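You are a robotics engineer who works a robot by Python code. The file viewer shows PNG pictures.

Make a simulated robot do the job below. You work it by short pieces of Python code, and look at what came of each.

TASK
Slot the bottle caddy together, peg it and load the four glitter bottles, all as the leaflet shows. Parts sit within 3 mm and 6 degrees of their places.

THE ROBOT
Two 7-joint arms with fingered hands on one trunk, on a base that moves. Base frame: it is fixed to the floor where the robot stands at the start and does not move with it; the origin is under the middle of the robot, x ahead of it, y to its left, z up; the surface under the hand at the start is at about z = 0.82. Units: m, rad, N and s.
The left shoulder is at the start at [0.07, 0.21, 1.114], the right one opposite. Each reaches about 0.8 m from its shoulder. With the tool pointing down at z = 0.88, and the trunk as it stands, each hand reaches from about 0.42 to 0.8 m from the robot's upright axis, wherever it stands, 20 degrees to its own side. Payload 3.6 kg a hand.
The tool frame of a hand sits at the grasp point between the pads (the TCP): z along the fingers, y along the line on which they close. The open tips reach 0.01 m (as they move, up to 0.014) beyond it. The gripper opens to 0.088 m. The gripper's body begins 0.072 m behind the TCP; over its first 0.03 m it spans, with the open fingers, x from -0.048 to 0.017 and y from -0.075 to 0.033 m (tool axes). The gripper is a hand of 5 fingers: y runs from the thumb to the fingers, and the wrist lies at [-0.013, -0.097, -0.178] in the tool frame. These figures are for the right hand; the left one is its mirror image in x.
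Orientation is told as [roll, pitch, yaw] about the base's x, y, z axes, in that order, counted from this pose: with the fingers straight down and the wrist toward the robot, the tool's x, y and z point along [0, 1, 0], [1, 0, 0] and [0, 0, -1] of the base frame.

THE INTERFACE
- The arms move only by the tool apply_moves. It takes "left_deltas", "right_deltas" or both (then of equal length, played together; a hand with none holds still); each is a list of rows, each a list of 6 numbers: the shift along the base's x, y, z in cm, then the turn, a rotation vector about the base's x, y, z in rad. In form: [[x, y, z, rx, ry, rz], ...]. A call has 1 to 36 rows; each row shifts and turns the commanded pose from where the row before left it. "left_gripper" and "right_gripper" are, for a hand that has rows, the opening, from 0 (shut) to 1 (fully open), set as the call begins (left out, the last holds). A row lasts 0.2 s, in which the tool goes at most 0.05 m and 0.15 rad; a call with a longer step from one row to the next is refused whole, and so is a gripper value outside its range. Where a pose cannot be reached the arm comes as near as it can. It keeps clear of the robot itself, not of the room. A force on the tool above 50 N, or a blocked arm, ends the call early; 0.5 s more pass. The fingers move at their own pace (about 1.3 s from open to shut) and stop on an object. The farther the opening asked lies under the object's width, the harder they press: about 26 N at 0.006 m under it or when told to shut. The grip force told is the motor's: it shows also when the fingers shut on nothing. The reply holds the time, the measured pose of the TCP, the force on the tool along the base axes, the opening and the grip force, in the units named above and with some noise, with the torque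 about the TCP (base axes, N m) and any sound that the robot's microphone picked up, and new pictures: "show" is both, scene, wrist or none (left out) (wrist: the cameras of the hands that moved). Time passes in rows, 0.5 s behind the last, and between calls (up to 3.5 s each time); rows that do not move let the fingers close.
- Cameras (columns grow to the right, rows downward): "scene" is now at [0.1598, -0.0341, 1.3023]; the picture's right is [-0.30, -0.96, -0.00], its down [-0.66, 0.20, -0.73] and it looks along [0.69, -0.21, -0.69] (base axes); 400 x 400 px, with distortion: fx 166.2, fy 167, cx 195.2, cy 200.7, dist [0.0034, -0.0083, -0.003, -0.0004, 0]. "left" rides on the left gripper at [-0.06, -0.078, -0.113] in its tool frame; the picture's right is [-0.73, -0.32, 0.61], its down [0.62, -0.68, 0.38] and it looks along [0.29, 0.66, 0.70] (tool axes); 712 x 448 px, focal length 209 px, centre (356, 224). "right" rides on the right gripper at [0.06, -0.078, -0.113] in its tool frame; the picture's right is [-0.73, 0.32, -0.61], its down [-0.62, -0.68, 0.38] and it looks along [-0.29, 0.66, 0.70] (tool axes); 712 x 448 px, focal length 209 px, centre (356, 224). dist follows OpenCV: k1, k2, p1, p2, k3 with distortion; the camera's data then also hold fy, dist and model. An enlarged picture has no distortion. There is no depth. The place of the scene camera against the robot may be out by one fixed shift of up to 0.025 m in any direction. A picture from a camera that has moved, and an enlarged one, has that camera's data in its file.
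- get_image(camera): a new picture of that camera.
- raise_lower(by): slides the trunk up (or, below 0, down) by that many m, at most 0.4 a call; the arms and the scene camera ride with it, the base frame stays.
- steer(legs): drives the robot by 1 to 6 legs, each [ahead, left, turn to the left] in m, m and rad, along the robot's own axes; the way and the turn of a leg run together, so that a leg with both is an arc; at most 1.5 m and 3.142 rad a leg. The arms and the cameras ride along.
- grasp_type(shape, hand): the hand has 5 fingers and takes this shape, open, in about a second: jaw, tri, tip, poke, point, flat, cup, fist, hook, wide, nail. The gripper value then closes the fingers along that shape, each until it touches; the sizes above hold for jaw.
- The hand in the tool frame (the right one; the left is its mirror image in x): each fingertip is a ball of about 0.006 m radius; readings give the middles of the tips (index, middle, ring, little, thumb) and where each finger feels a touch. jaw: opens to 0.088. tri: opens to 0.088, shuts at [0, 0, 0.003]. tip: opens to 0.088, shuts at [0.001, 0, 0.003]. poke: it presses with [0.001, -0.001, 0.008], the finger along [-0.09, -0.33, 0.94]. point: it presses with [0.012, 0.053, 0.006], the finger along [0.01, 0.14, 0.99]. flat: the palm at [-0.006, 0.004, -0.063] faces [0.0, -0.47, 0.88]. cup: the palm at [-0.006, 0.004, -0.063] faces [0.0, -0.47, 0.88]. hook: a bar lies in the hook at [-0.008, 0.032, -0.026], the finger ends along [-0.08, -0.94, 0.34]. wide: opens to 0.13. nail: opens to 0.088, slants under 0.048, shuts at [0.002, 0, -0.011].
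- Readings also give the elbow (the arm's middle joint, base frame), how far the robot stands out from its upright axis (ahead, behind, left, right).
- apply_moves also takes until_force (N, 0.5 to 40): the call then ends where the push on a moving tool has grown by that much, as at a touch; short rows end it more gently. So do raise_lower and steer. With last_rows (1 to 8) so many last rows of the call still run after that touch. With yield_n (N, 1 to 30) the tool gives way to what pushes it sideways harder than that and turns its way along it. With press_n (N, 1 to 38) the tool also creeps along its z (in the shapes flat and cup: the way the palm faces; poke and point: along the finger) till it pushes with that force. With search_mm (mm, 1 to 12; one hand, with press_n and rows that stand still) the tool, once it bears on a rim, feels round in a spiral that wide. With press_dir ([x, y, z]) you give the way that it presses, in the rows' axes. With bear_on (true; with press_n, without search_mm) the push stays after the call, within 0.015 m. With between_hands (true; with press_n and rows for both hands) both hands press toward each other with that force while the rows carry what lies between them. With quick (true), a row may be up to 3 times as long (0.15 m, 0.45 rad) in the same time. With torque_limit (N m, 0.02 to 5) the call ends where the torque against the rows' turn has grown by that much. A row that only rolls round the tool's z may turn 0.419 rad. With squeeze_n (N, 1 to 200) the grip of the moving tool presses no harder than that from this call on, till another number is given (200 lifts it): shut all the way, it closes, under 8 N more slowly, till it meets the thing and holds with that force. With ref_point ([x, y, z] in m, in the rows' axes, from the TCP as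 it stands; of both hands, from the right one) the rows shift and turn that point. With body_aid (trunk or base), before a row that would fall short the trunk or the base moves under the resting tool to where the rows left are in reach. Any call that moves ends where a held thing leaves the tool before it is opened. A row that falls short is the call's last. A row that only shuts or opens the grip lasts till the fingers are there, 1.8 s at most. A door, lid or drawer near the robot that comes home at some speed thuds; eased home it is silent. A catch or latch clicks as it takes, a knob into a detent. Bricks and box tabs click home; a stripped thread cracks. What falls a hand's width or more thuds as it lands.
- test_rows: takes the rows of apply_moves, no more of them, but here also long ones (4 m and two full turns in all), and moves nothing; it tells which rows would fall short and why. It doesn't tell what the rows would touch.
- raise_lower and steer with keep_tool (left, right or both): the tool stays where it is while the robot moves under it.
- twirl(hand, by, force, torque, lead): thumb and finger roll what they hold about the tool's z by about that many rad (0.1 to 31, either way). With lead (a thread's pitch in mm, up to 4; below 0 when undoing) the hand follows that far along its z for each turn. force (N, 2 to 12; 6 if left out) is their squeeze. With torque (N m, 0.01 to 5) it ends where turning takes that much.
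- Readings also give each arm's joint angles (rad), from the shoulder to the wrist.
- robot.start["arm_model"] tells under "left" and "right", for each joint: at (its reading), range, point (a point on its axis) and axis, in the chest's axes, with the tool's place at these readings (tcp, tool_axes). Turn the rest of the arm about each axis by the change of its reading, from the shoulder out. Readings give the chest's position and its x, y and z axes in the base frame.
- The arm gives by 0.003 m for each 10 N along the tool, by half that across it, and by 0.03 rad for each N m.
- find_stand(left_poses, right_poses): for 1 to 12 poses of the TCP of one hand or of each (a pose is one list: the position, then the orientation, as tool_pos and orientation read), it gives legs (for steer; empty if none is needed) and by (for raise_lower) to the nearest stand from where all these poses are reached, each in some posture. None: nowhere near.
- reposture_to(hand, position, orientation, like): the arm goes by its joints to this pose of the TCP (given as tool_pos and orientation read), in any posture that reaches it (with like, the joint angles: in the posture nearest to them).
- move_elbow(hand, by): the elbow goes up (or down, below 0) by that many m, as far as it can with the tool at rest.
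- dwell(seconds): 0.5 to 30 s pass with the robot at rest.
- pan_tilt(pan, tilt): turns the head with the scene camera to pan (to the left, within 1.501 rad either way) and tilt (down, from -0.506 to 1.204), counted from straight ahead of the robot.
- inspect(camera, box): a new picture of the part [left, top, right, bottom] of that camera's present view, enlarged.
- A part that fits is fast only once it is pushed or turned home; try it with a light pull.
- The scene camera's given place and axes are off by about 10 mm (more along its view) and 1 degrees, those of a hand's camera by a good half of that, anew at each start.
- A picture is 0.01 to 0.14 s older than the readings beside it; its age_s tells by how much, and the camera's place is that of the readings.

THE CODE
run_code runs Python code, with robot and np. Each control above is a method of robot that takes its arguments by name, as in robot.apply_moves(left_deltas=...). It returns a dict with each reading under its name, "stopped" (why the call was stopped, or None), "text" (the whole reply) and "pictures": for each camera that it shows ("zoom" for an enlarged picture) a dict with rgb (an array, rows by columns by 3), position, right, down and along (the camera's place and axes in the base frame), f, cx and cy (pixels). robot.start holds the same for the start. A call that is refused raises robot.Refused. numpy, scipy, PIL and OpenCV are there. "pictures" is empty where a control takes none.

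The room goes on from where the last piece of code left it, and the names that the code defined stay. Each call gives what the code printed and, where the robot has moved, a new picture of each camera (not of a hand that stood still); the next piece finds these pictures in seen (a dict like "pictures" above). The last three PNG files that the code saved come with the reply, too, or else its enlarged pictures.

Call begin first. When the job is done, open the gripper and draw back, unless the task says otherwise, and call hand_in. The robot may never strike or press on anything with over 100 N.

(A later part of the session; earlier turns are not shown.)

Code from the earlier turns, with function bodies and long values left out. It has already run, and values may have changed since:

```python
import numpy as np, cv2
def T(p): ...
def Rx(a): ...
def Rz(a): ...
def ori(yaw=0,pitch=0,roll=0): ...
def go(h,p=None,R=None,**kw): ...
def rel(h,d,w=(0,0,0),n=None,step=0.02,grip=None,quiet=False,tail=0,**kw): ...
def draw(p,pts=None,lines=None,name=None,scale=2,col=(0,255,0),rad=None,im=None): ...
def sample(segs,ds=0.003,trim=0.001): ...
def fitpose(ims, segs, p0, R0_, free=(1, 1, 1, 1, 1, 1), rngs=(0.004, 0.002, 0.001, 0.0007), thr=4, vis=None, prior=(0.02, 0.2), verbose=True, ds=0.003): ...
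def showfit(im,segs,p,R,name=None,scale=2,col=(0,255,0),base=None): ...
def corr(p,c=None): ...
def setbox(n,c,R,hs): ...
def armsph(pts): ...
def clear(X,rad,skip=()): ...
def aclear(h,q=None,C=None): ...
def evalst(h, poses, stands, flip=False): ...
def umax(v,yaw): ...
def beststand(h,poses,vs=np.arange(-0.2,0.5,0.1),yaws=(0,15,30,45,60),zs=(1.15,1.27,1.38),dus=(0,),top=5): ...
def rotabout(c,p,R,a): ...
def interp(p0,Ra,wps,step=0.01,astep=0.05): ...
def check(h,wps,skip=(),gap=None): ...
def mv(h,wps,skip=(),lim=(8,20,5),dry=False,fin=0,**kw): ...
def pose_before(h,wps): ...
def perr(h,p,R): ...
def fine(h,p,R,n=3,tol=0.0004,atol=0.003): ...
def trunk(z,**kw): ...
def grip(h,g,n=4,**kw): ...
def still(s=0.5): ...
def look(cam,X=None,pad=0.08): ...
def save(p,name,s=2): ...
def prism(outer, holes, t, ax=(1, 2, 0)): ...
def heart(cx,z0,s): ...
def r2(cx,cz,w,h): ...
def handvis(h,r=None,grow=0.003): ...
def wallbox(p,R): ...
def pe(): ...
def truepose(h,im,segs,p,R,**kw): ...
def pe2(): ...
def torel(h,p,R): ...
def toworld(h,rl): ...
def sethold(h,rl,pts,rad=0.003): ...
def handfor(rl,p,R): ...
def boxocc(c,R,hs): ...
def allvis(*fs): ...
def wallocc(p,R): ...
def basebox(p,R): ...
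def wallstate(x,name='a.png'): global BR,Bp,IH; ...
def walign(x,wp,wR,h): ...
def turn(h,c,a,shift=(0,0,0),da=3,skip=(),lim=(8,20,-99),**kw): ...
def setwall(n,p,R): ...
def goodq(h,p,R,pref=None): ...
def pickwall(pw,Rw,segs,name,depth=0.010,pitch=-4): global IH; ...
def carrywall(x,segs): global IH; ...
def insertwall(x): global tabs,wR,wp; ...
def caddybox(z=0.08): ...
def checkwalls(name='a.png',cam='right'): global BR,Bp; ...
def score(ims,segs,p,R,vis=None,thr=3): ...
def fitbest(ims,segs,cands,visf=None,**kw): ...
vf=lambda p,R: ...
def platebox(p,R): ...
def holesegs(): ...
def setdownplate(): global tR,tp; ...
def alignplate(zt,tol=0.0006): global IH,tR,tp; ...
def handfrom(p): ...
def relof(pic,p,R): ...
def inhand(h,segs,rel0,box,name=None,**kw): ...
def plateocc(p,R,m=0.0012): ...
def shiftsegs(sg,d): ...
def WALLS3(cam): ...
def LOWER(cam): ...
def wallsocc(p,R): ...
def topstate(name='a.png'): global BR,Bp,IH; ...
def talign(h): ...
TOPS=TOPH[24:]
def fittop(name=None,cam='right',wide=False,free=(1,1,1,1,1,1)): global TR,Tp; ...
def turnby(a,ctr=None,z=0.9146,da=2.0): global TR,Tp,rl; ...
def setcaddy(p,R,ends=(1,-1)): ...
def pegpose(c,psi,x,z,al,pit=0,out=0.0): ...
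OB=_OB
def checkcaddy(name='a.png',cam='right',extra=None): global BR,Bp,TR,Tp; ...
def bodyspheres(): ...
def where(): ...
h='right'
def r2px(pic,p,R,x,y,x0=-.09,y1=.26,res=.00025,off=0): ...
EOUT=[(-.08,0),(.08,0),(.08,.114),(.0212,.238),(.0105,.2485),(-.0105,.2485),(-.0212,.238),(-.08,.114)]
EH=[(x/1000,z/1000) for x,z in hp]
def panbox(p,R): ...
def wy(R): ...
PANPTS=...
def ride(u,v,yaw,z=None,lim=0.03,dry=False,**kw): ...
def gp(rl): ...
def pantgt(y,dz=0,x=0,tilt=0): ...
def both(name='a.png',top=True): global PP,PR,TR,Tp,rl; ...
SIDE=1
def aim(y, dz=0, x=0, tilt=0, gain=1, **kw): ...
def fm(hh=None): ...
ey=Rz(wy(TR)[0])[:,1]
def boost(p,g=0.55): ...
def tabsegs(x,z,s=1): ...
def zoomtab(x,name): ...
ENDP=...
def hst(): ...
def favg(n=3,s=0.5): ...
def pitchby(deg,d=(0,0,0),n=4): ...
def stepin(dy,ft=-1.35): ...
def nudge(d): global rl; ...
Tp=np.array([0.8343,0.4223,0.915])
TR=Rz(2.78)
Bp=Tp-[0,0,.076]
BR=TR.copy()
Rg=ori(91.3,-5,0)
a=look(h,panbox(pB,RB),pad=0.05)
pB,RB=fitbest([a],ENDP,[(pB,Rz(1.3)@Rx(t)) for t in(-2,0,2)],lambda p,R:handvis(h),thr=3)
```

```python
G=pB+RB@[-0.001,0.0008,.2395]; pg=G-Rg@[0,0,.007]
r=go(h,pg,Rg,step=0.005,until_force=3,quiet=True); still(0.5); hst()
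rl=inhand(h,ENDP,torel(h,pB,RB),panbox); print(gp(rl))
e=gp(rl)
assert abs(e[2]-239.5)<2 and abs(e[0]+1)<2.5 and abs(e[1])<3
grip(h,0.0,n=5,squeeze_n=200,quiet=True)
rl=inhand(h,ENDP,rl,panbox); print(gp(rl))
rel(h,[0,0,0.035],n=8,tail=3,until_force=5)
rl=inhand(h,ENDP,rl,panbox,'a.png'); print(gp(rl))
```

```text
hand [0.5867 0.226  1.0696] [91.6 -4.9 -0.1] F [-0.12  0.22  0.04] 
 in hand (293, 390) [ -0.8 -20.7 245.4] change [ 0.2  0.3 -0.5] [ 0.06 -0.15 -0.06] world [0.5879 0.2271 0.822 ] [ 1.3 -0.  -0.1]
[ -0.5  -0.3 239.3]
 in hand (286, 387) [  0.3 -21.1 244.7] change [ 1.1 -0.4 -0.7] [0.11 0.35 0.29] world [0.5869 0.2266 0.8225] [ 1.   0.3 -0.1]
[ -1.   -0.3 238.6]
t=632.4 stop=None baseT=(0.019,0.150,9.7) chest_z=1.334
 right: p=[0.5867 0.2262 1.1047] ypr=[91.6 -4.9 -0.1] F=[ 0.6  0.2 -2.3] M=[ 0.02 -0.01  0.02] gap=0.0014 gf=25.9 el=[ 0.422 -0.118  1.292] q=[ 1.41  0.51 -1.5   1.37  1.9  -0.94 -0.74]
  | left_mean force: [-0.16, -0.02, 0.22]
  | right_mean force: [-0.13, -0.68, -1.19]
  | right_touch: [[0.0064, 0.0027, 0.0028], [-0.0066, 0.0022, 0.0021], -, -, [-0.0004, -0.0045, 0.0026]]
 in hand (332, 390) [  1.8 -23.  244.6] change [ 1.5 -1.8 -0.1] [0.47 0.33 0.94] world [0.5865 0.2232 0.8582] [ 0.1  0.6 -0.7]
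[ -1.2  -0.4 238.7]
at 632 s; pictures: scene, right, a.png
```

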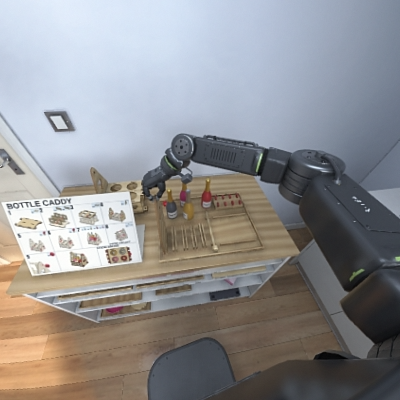

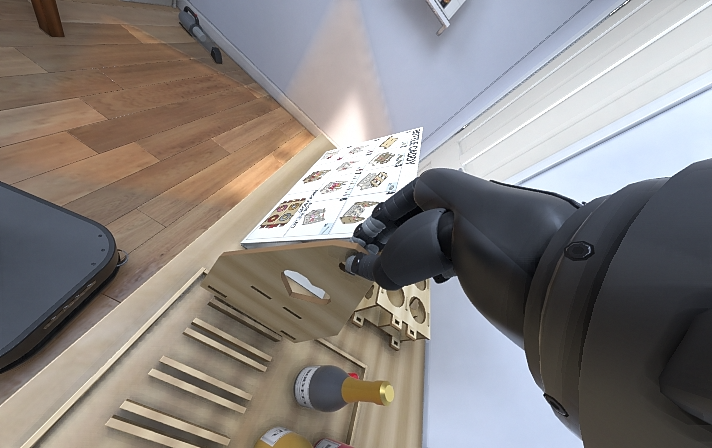

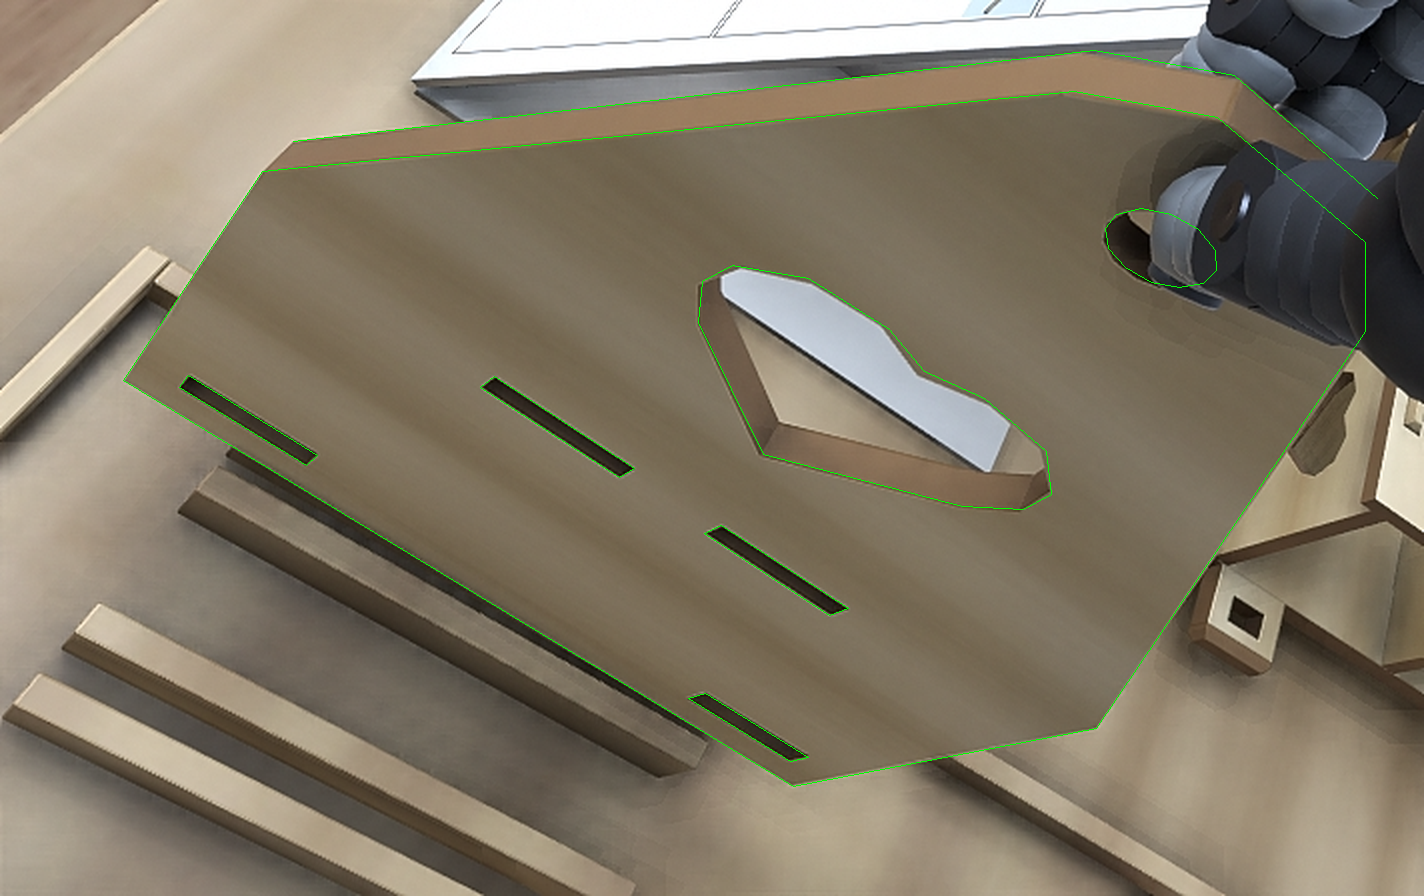

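```python
sethold(h,rl,PANPTS); OB.pop('endB')
mv(h,([0.5875,0.215,1.30],ori(91.3,-5.6,0)),step=0.012)
mv(h,([0.655,-0.035,1.32],ori(62,-5.6,0)),step=0.012,astep=0.04)
rl=inhand(h,ENDP,rl,panbox); print(gp(rl))
ride(0.154,0.15,40,1.395,until_force=15)
still(1); rl=inhand(h,ENDP,rl,panbox); print(gp(rl))
```

```text
check {'hand': (98, 'leaf', 27), 'arm': (250, 'leaf'), 'held': (34, 'tray'), 'margin': 0.18, 'err': 0.0001, 'q': array([ 1.73,  0.5 , -1.38,  1.3 ,  2.05, -1.24, -0.61])} 
t=636.6 stop=None baseT=(0.019,0.150,9.7) chest_z=1.3422
 right: p=[0.5893 0.2159 1.3014] ypr=[90.9 -5.5  0.4] F=[-1.   0.2 -1.1] M=[ 0.04 -0.   -0.04] gap=0.0013 gf=26.5 el=[ 0.424 -0.119  1.382] q=[ 1.7   0.5  -1.35  1.31  2.02 -1.25 -0.6 ]
  | right_touch: [[0.0058, 0.0021, 0.0032], [-0.007, 0.0022, 0.0018], -, -, [-0.0006, -0.0043, 0.0022]]
  arm clear (387, 'wall')
check {'hand': (241, 'leaf', 29), 'arm': (385, 'wall'), 'held': (58, 'gold'), 'margin': 0.1, 'err': 0.0001, 'q': array([ 1.74,  0.98, -1.34,  1.3 ,  1.96, -1.31, -0.55])} 
t=642.4 stop=None baseT=(0.019,0.150,9.7) chest_z=1.3443
 right: p=[ 0.6537 -0.0332  1.3185] ypr=[62.3 -5.8 -0.2] F=[ 0.1 -0.6 -0.8] M=[0.01 0.   0.04] gap=0.0002 gf=25.8 el=[ 0.357 -0.248  1.378] q=[ 1.7   0.98 -1.28  1.31  1.93 -1.32 -0.55]
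  | right_touch: [[0.0069, 0.0035, 0.0032], [-0.009, 0.003, 0.003], -, -, [-0.0012, -0.0033, 0.002]]
  arm clear (387, 'wall')
 in hand (331, 387) [ -0.2 -30.1 244.2] change [-2.  -7.1 -0.4] [ 1.72 -0.27 -0.31] world [ 0.6525 -0.0394  1.0723] [-29.1   0.2  -1.6]
[ -1.9  -0.5 239. ]
ride ((0.07117645990809375, 'leaf'), ('z', 't', 'r'))
t=654.1 stop=None baseT=(0.160,0.150,40.5) chest_z=1.3926
 right: p=[0.7947 0.3099 1.3688] ypr=[92.5 -5.8 -0.2] F=[-0.1 -0.5 -1.4] M=[-0.01 -0.    0.  ] gap=0.0003 gf=26.0 el=[ 0.645 -0.028  1.428] q=[ 1.73  0.98 -1.33  1.31  1.95 -1.31 -0.55]
  | right_touch: [[0.0081, 0.0032, 0.003], [-0.0069, 0.0016, 0.0033], -, -, [-0.0001, -0.0027, 0.0015]]
 in hand (296, 386) [  3.8 -26.8 244.9] change [4.  3.2 0.7] [-0.77  1.   -1.08] world [0.7929 0.3071 1.1228] [ 2.3  1.1 -0.8]
[ -1.6  -0.6 239.4]
at 655 s; pictures: scene, right, left, 1074_zoom.png, 1080_zoom.png
```

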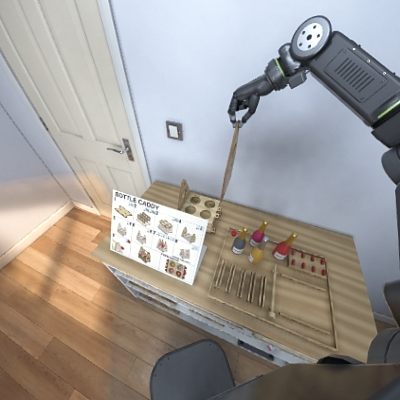

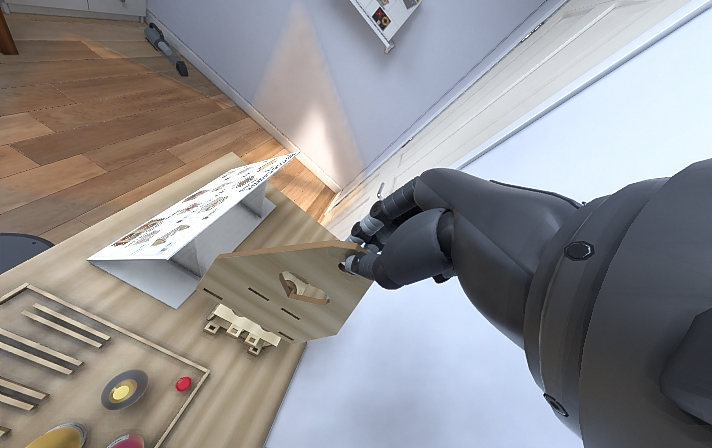

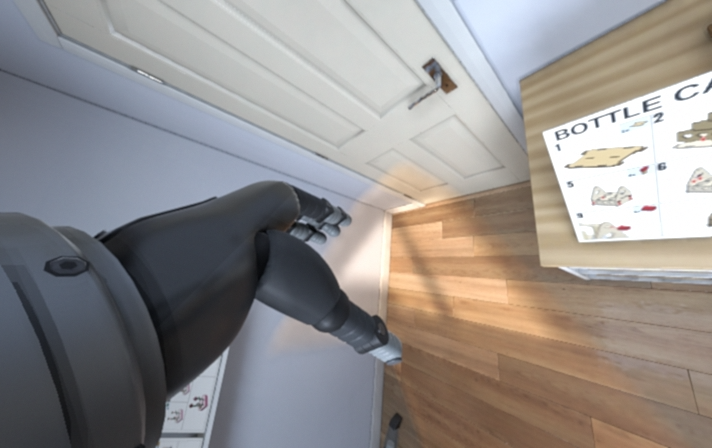

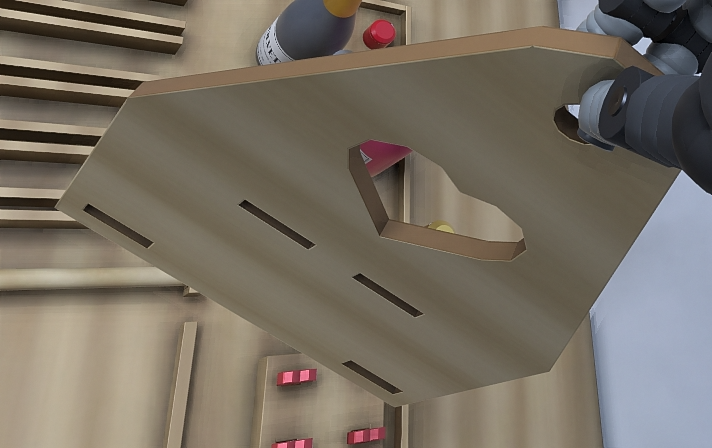

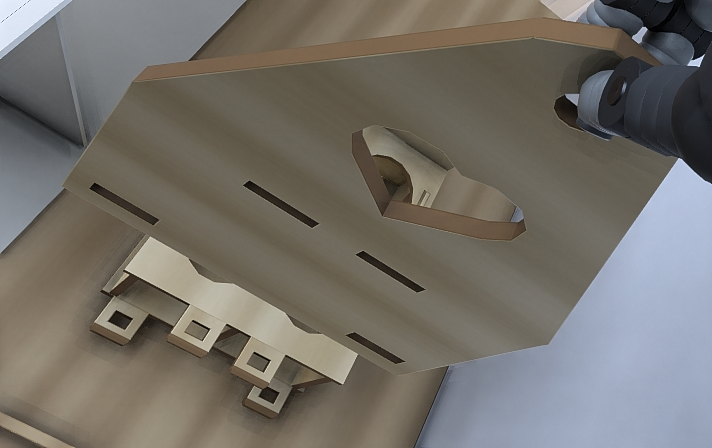

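```python
def inpoly(x,z,poly):
    ins=np.zeros(len(x),bool); n=len(poly)
    for i in range(n):
        (x1,z1),(x2,z2)=poly[i][:2],poly[(i+1)%n][:2]
        ins^=((z1>z)!=(z2>z))&(x<(x2-x1)*(z-z1)/(z2-z1+1e-12)+x1)
    return ins
def panocc(p,R,m=0.0015):
    def f(pc,X):
        o=(T(pc['position'])-p)@R; Xl=(X-p)@R; ok=np.ones(len(X),bool)
        for y in(-.003,.003):
            t=(y-o[1])/(Xl[:,1]-o[1]+1e-12); Q=o+(Xl-o)*t[:,None]; hit=np.zeros(len(X),bool)
            for dx,dz in((m,0),(-m,0),(0,2*m),(0,-2*m)): hit|=inpoly(Q[:,0]+dx,Q[:,2]+dz,EOUT)&~inpoly(Q[:,0]+dx,Q[:,2]+dz,EH)
            ok&=~(hit&(t>0)&(t<1))
        return ok
    return f
def both(name='a.png',top=True):
    global rl,Tp,TR,PP,PR
    p0,R0_=toworld(h,rl)
    a=look(h,np.vstack([panbox(p0,R0_)[[0,1,2,7]],[Tp+TR@[x,y,0] for x in(-.08,) for y in(-0.085,.085)],[p0+R0_@[0,0,.23]]]),pad=0.04)
    hp_,hR_=handfrom(a); p0,R0_=hp_+hR_@rl[0],hR_@rl[1]; hv=handvis(h)
    vis=allvis(hv,*[boxocc(Tp+TR@[x,SIDE*.1,z],TR,[.0135,.009,.0035]) for x,z in((-.022,-.003),(.022,-.003),(-.058,-.079),(.058,-.079))])
    PP,PR=fitpose([a],ENDP,p0,R0_,vis=vis,rngs=(0.006,0.004,0.003,0.002,0.001,0.0007),thr=3,verbose=False); rl=relof(a,PP,PR)
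    tv=allvis(hv,panocc(PP,PR))
    if top: Tp,TR=fitpose([a],TOPS,Tp,TR,vis=tv,verbose=False,free=(1,1,1,0,0,1),prior=(0.003,0.01),ds=0.002)
    Xl,_=sample(TOPS,0.002); X=Tp+Xl@TR.T
    im=showfit(a,ENDP,PP,PR); draw(a,X[tv(corr(a),X)],name=name,im=im,col=(255,255,0),rad=0.0002)
    up=TR.T@(PP+PR@[0,0,.095]-Tp)+[0,-SIDE*.088,.003]; lo=TR.T@(PP+PR@[0,0,.019]-Tp)+[0,-SIDE*.088,.079]
    print(' sc',score([a],ENDP,PP,PR,vis,3),score([a],TOPS,Tp,TR,tv,3),'upper',(up*1000).round(1),'lower',(lo*1000).round(1),'ypr',wy(TR.T@PR),'grip',gp(rl),'top',Tp.round(4),wy(TR)[0])
    return a
SIDE=-1; sethold(h,rl,PANPTS); ey=TR[:,1].copy(); exx=TR[:,0].copy()
a=both('b.png')
ph,Rh=handfor(rl,*pantgt(-.124,0.008))
mv(h,[(ph+[-0.02,0,0.2],Rh),(ph+[0,0,0.1],Rh)],step=0.012,astep=0.04)
a=both()
```

```text
sc (280, 386) (151, 162) upper [-45.8 -24.8 304.4] lower [-47.  -25.8 304.5] ypr [-0.48  0.91 -0.79] grip [ -1.2  -0.8 239.8] top [0.835  0.4234 0.916 ] 2.71
check {'hand': (129, 'wall', 2), 'arm': (135, 'wall'), 'held': (15, 'tabsR'), 'margin': 0.12, 'err': 0.0001, 'q': array([ 1.34,  0.99, -1.37,  1.19,  2.02, -0.98, -0.93])} 
t=659.1 stop=None baseT=(0.160,0.150,40.5) chest_z=1.3929
 right: p=[0.8398 0.2977 1.1715] ypr=[93.1 -6.6 -1.2] F=[ 0.8  0.2 -1. ] M=[0.02 0.01 0.  ] gap=0.0011 gf=26.0 el=[ 0.646 -0.03   1.354] q=[ 1.31  0.99 -1.33  1.2   2.   -0.99 -0.93]
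  | right_touch: [[0.0075, 0.0026, 0.0031], [-0.0079, 0.0012, 0.0022], -, -, [0.0003, -0.0041, 0.0024]]
  arm clear (135, 'wall')
 sc (290, 394) (132, 190) upper [  2.2 -32.3 107.2] lower [  3.1 -29.  107.2] ypr [-5.3  -0.42  2.5 ] grip [ -1.6  -0.1 239.8] top [0.8332 0.4227 0.9151] 2.87
at 659 s; pictures: scene, right, b.png, a.png
```

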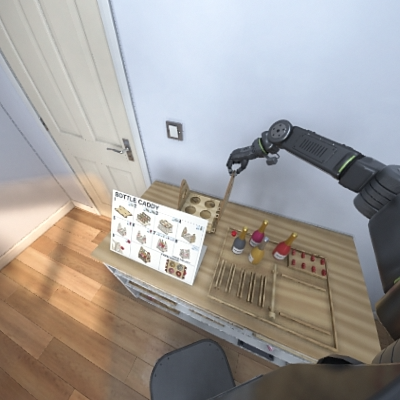

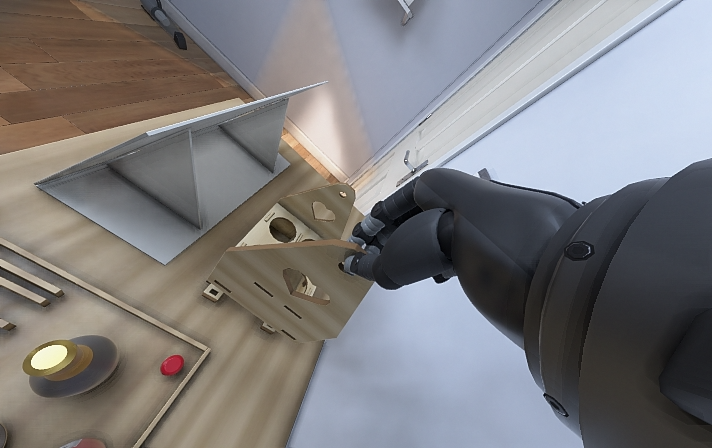

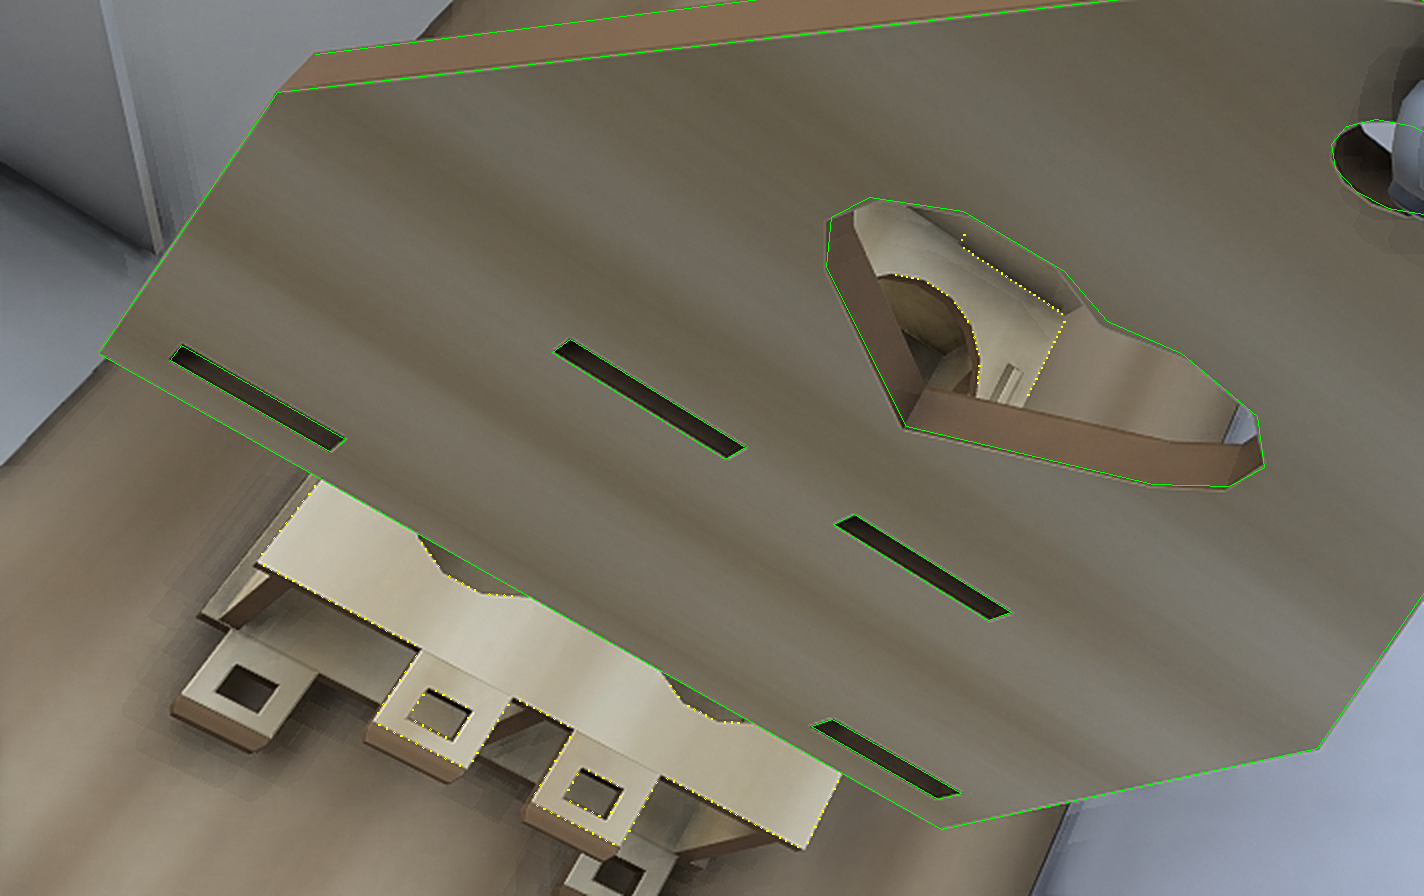

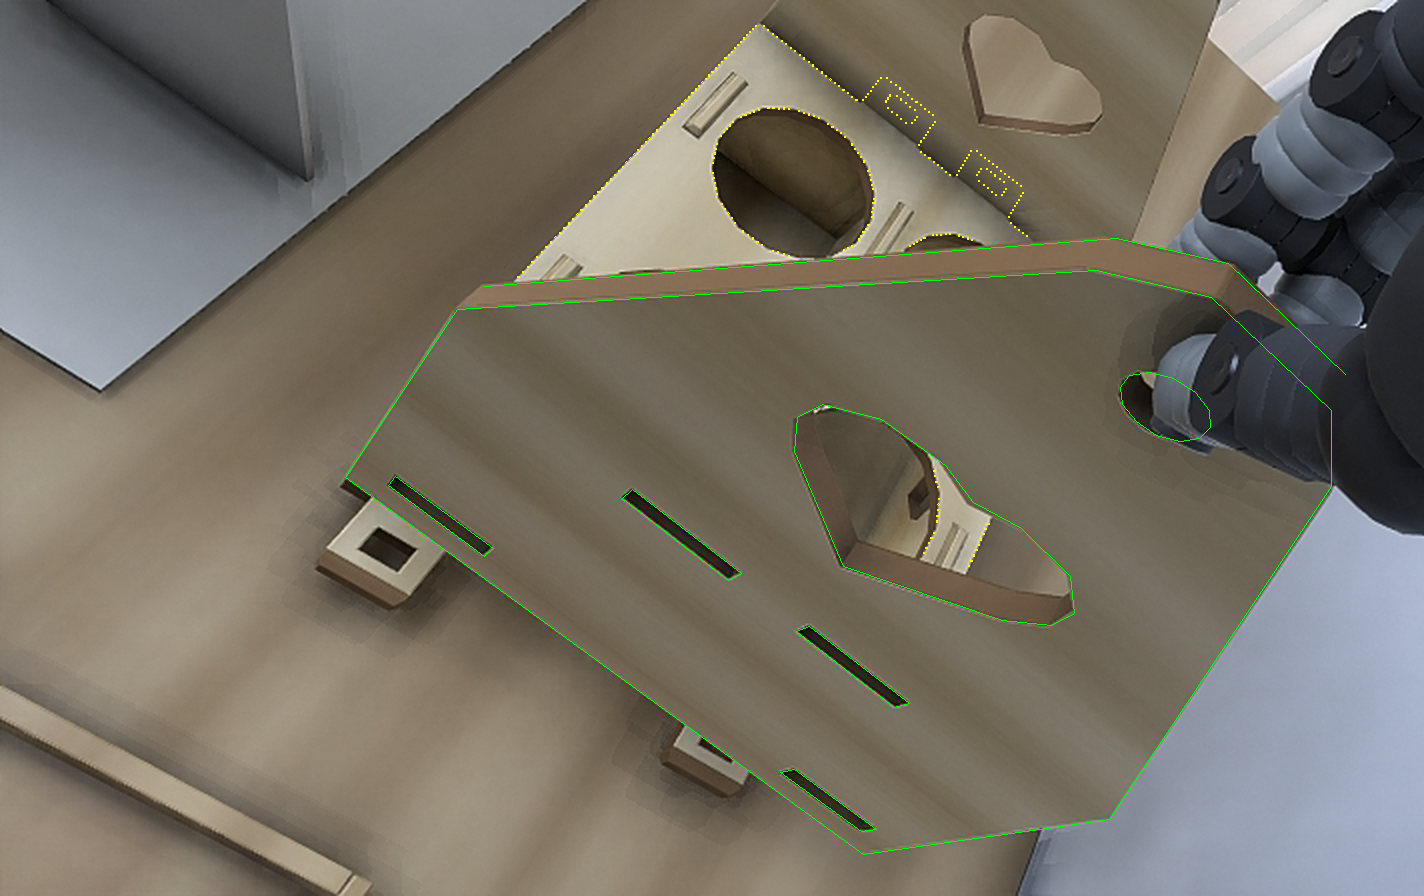

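```python
TOPS_ALL=TOPS
TOPS=[s for s in TOPS_ALL if max(s[0][1],s[1][1])<0.084]
still(1.5); a=both(); still(1); a=both()
```

```text
sc (311, 393) (73, 73) upper [  1.1 -33.8 107.7] lower [  1.2 -31.1 107.7] ypr [-2.28 -0.01  2.1 ] grip [ -2.2  -0.  239.7] top [0.8333 0.4232 0.9146] 2.89
 sc (328, 393) (73, 73) upper [  1.  -33.7 107.5] lower [  1.1 -31.  107.6] ypr [-2.27  0.02  2.1 ] grip [ -2.2  -0.1 239.7] top [0.8334 0.4231 0.9148] 2.89
at 662 s; pictures: scene, a.png
```

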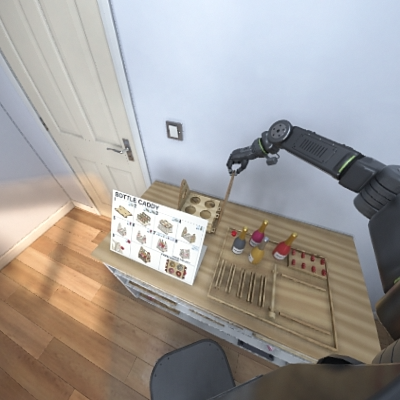

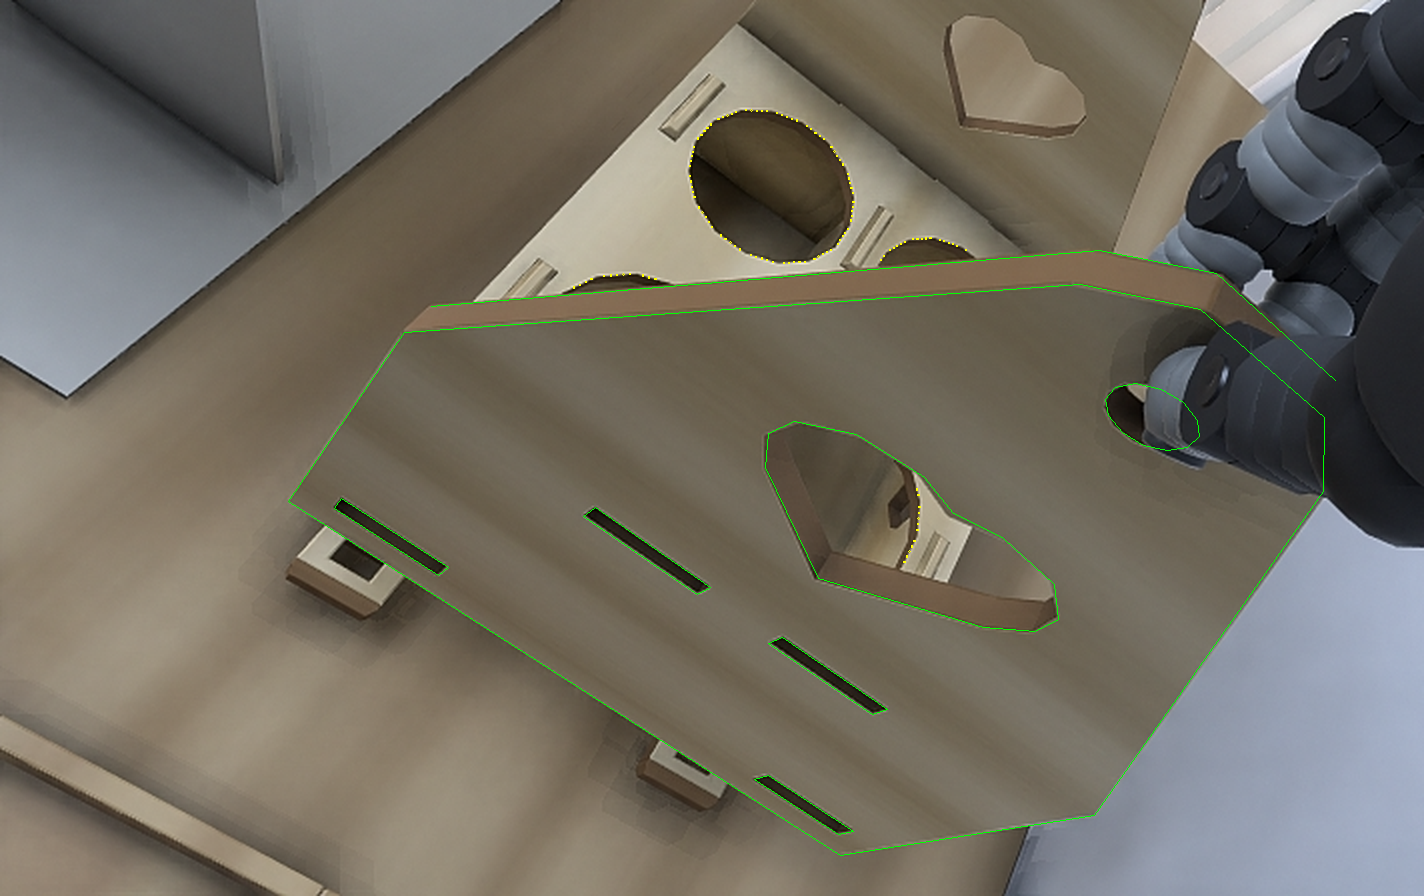

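```python
TOPS=[s for s in TOPS_ALL if min(s[0][1],s[1][1])<0.084]
aim(-.124,.106,quiet=True,n=4,tail=5); hst(); a=both()
aim(-.122,.004,quiet=True,step=0.006,tail=5); hst(); a=both()
```

```text
move [-0.9  3.2 -1.4] [-2.1  -0.09  2.27]
  hand [0.8371 0.2993 1.1698] [95.3 -4.4 -1.3] F [ 0.11 -0.17 -1.24] 
 sc (63, 379) (120, 130) upper [  5.  -22.   86.6] lower [  1.6 -25.8  86.8] ypr [-1.96  2.51 -2.95] grip [-13.1 -21.9 257.8] top [0.8337 0.4226 0.9152] 2.8
 move [-11.  -21.5 -84. ] [ 3.02 -2.42  1.9 ]
  hand [0.8267 0.2777 1.0871] [97.2 -7.3 -3.7] F [-0.02 -0.16 -1.25] 
 sc (73, 388) (172, 176) upper [ -1.1 -36.7   4.2] lower [  2.2 -37.8   4.3] ypr [ 1.53 -2.48 -0.87] grip [ -6.7 -21.3 258.6] top [0.8344 0.423  0.9143] 2.82
at 669 s; pictures: scene, right, a.png
```

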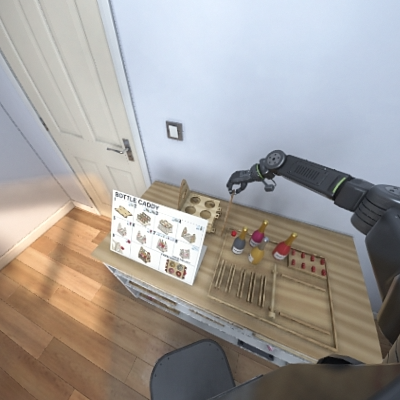

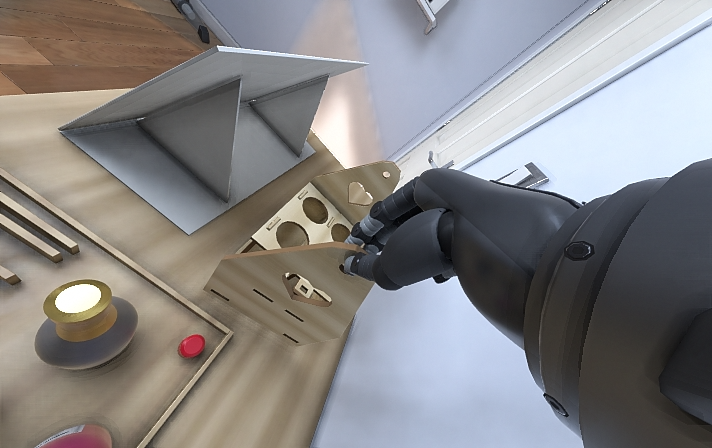

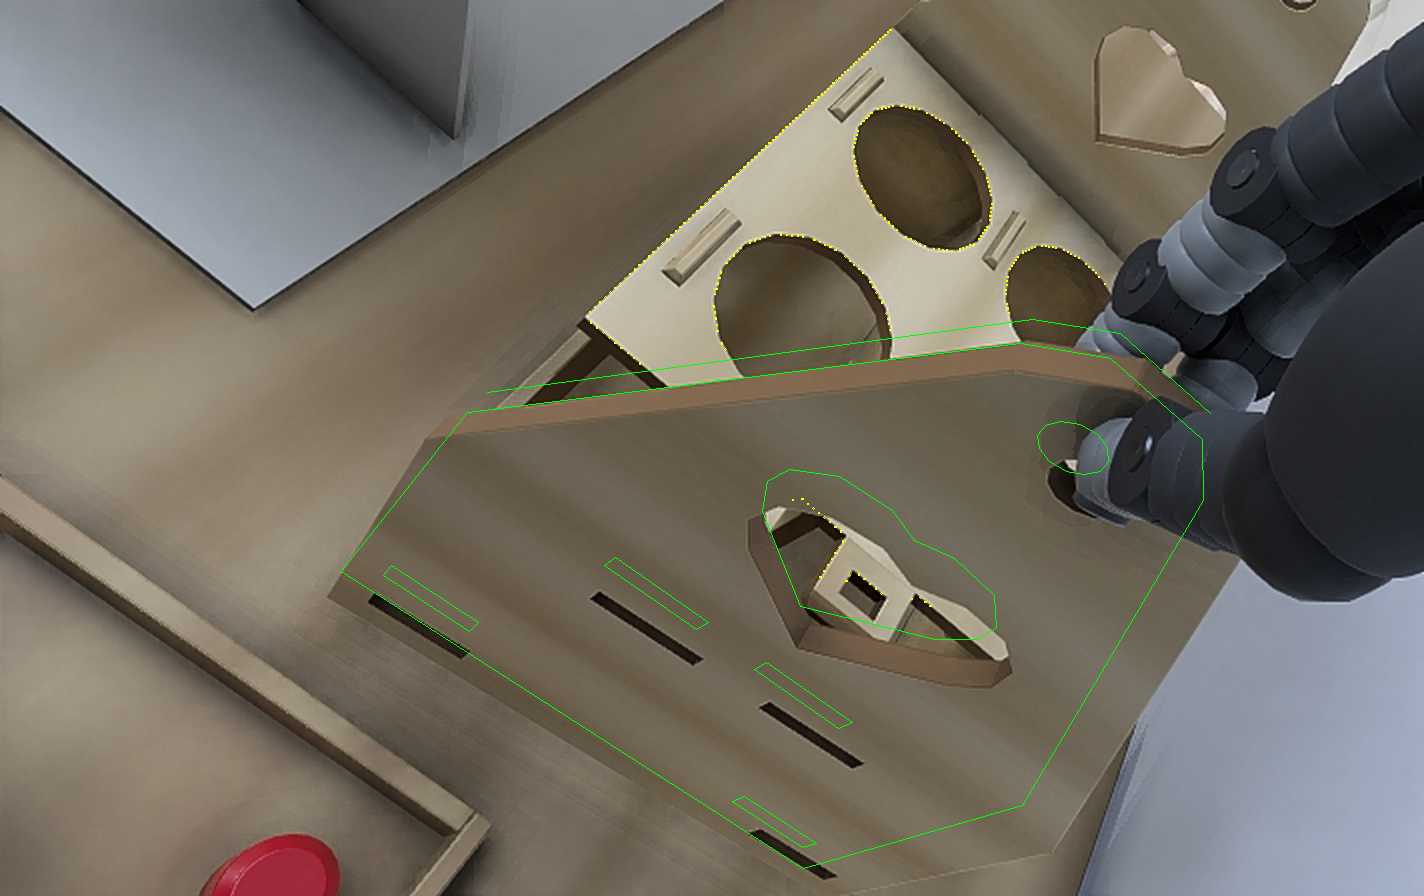

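```python
GP=np.array([-0.002,0,0.2397]); RLR=ori(91,-5.7,0).T@Rz(1)
def panfit(a,vis,rl0):
    hp_,hR_=handfrom(a); p0,R0_=hp_+hR_@rl0[0],hR_@rl0[1]; kw=dict(rngs=(0.006,0.004,0.003,0.002,0.001,0.0007),thr=3,verbose=False)
    P_,R_=fitpose([a],ENDP,p0,R0_,vis=vis,**kw); s=score([a],ENDP,P_,R_,vis,3)
    if s[0]<0.6*s[1]:
        G=p0+R0_@GP; best=(s,P_,R_)
        for t in(0,-2,2,-4,4,-6,6):
            for y in(0,-3,3):
                R1=R0_@Rx(t)@Rz(y)
                try: P_,R_=fitpose([a],ENDP,G-R1@GP,R1,vis=vis,ds=0.005,**kw)
                except Exception: continue
                s=score([a],ENDP,P_,R_,vis,3)
                if s[0]>best[0][0]: best=(s,P_,R_)
            if best[0][0]>0.7*best[0][1]: break
        s,P_,R_=best
    return P_,R_,s
def both(name='a.png',top=True):
    global rl,Tp,TR,PP,PR
    p0,R0_=toworld(h,rl)
    a=look(h,np.vstack([panbox(p0,R0_)[[0,1,2,7]],[Tp+TR@[x,y,0] for x in(-.08,) for y in(-0.085,.085)],[p0+R0_@[0,0,.23]]]),pad=0.04)
    hv=handvis(h)
    vis=allvis(hv,*[boxocc(Tp+TR@[x,SIDE*.1,z],TR,[.0135,.009,.0035]) for x,z in((-.022,-.003),(.022,-.003),(-.058,-.079),(.058,-.079))])
    P_,R_,s=panfit(a,vis,rl)
    if s[0]<0.5*s[1]: showfit(a,ENDP,P_,R_,name); raise RuntimeError('bad fit %s'%(s,))
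    PP,PR=P_,R_; rl=relof(a,PP,PR); tv=allvis(hv,panocc(PP,PR))
    if top: Tp,TR=fitpose([a],TOPS,Tp,TR,vis=tv,verbose=False,free=(1,1,1,0,0,1),prior=(0.003,0.01),ds=0.002)
    Xl,_=sample(TOPS,0.002); X=Tp+Xl@TR.T
    im=showfit(a,ENDP,PP,PR); draw(a,X[tv(corr(a),X)],name=name,im=im,col=(255,255,0),rad=0.0002)
    up=TR.T@(PP+PR@[0,0,.095]-Tp)+[0,-SIDE*.088,.003]; lo=TR.T@(PP+PR@[0,0,.019]-Tp)+[0,-SIDE*.088,.079]
    print(' sc',s,score([a],TOPS,Tp,TR,tv,3),'upper',(up*1000).round(1),'lower',(lo*1000).round(1),'ypr',wy(TR.T@PR),'grip',gp(rl),'top',Tp.round(4),wy(TR)[0])
    return a
rl=(np.array([0,0,.007])-RLR@GP,RLR)
a=both()
```

```text
sc (311, 389) (201, 201) upper [ -2.  -52.3  24.4] lower [  3.5 -50.   24.6] ypr [ 2.12 -4.27  1.55] grip [ -1.8   0.7 238.9] top [0.8344 0.4231 0.9143] 2.81
at 669 s; pictures: a.png
```

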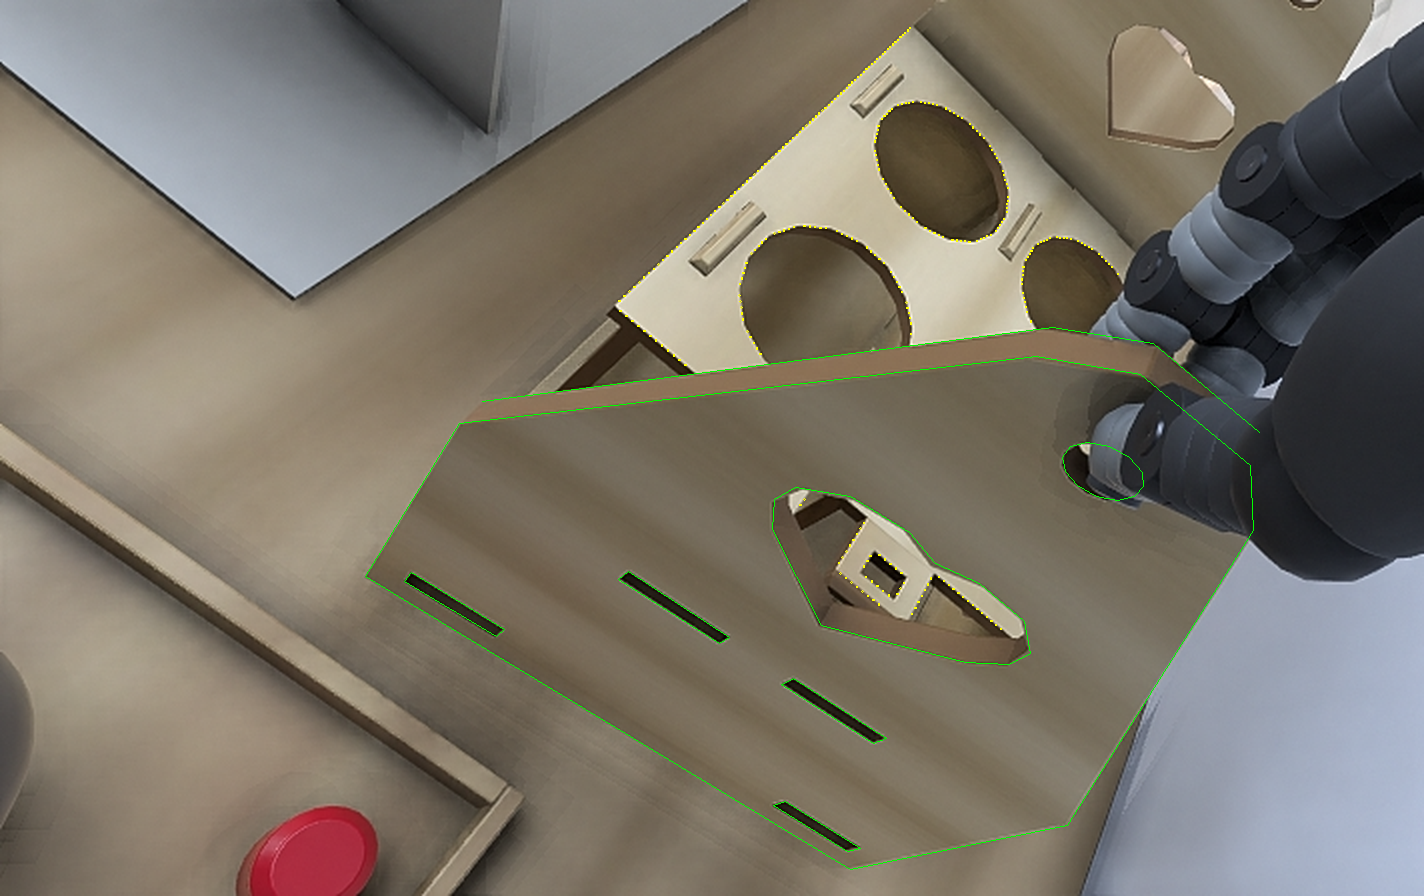

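```python
aim(-.128,.008,quiet=True,n=10,tail=6); hst(); a=both()
aim(-.119,.003,quiet=True,n=6,tail=6); hst(); a=both()
```

```text
move [ 12.3  17.5 -15.8] [-1.84  4.16 -2.18]
  hand [0.8376 0.2947 1.0703] [94.7 -5.8  0.3] F [ 0.28  0.05 -1.28] 
 sc (291, 390) (200, 202) upper [  1.1 -39.3   5.5] lower [  1.6 -39.3   5.5] ypr [-1.59 -0.34  0.03] grip [ -2.3   0.1 240.3] top [0.8337 0.4218 0.9146] 2.69
 move [-0.6  8.3 -2.5] [-0.04  0.34  1.59]
  hand [0.8367 0.3041 1.0686] [96.5 -5.9  0.5] F [-0.01 -0.04 -1.01] 
 sc (312, 388) (173, 174) upper [ -0.6 -30.6   4. ] lower [ -1.1 -30.2   4. ] ypr [1.5  0.38 0.31] grip [ -2.1   0.4 240. ] top [0.8335 0.4223 0.9158] 2.73
at 675 s; pictures: scene, right, a.png
```

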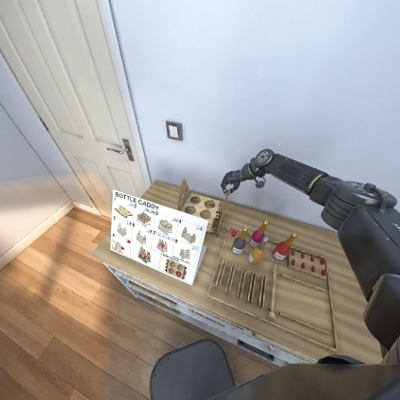

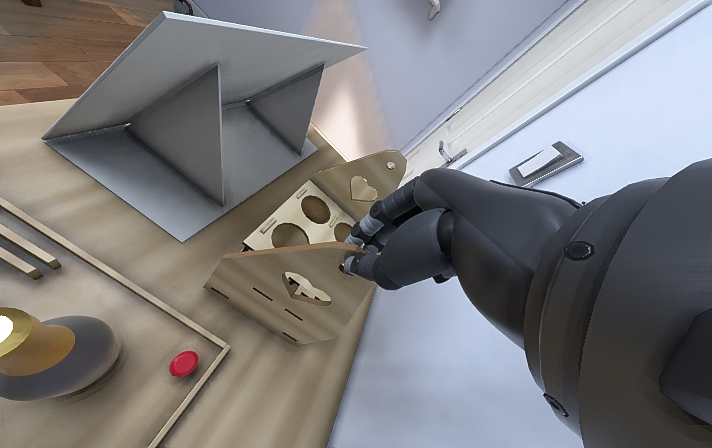

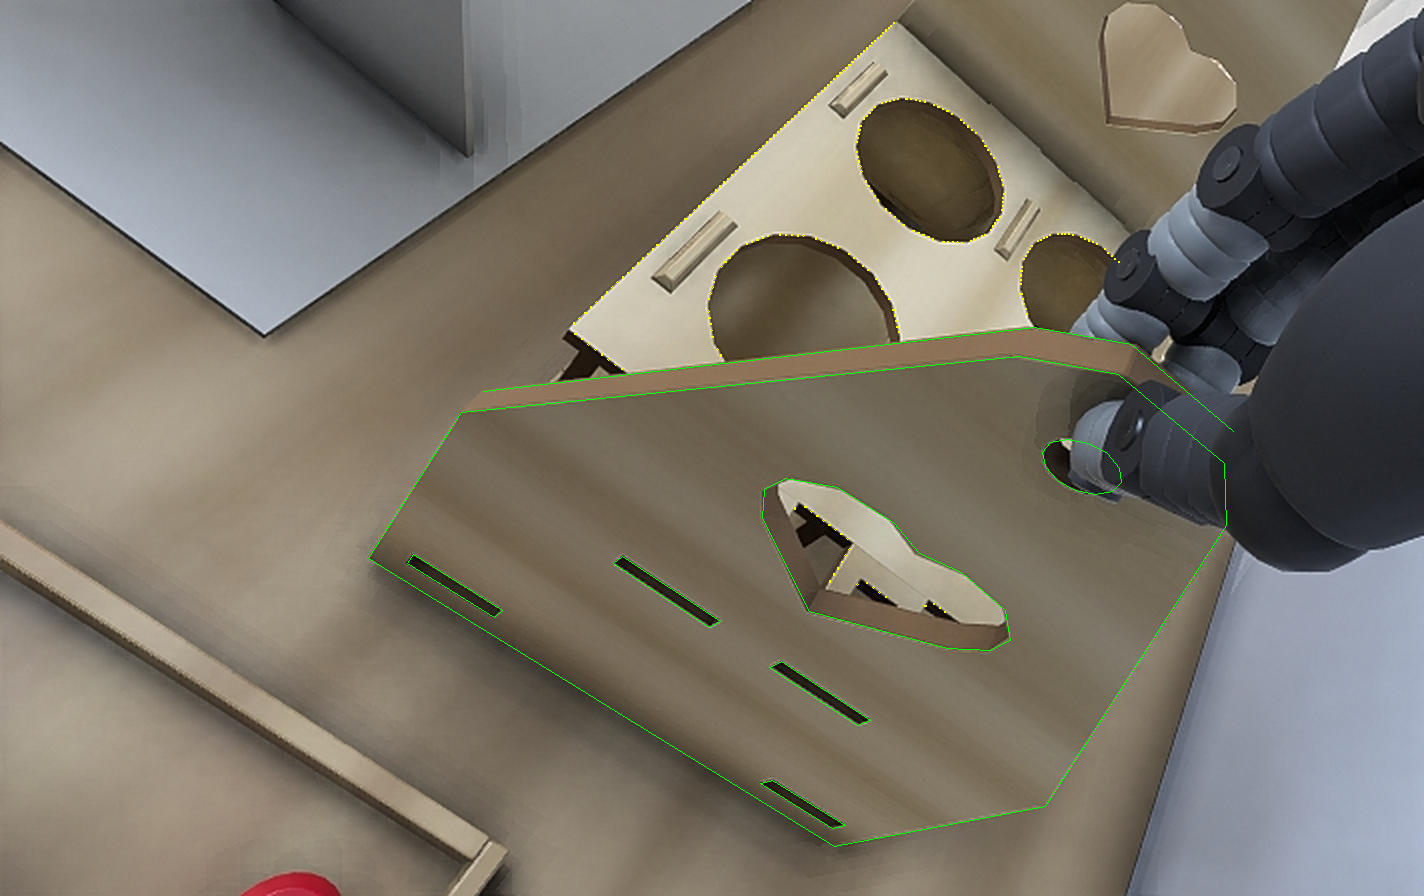

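```python
aim(-.114,.0015,quiet=True,n=5,tail=6); hst(); a=both()
aim(-.1105,.0006,quiet=True,n=4,tail=6,gain=0.8); hst(); a=both()
```

```text
move [-0.7  5.4 -2.5] [-0.29 -0.4  -1.5 ]
  hand [0.8377 0.3095 1.0658] [94.8 -5.8  0.5] F [ 0.18  0.05 -1.45] 
 sc (315, 392) (162, 163) upper [ -0.8 -25.3   1.1] lower [ -1.2 -25.    1.1] ypr [-0.13  0.34  0.24] grip [ -2.1   0.3 240.1] top [0.8334 0.4229 0.9144] 2.86
 move [-0.2  2.7 -0.4] [-0.17 -0.28  0.11]
  hand [0.8366 0.3137 1.065 ] [94.8 -5.2  0.5] F [ 0.04 -0.07 -1.2 ] 
 sc (304, 391) (160, 160) upper [ -0.8 -22.9   0.8] lower [ -1.2 -23.2   0.8] ypr [-0.16  0.26 -0.16] grip [ -2.1   0.3 240.2] top [0.8351 0.4222 0.9155] 2.7
at 679 s; pictures: scene, right, a.png
```

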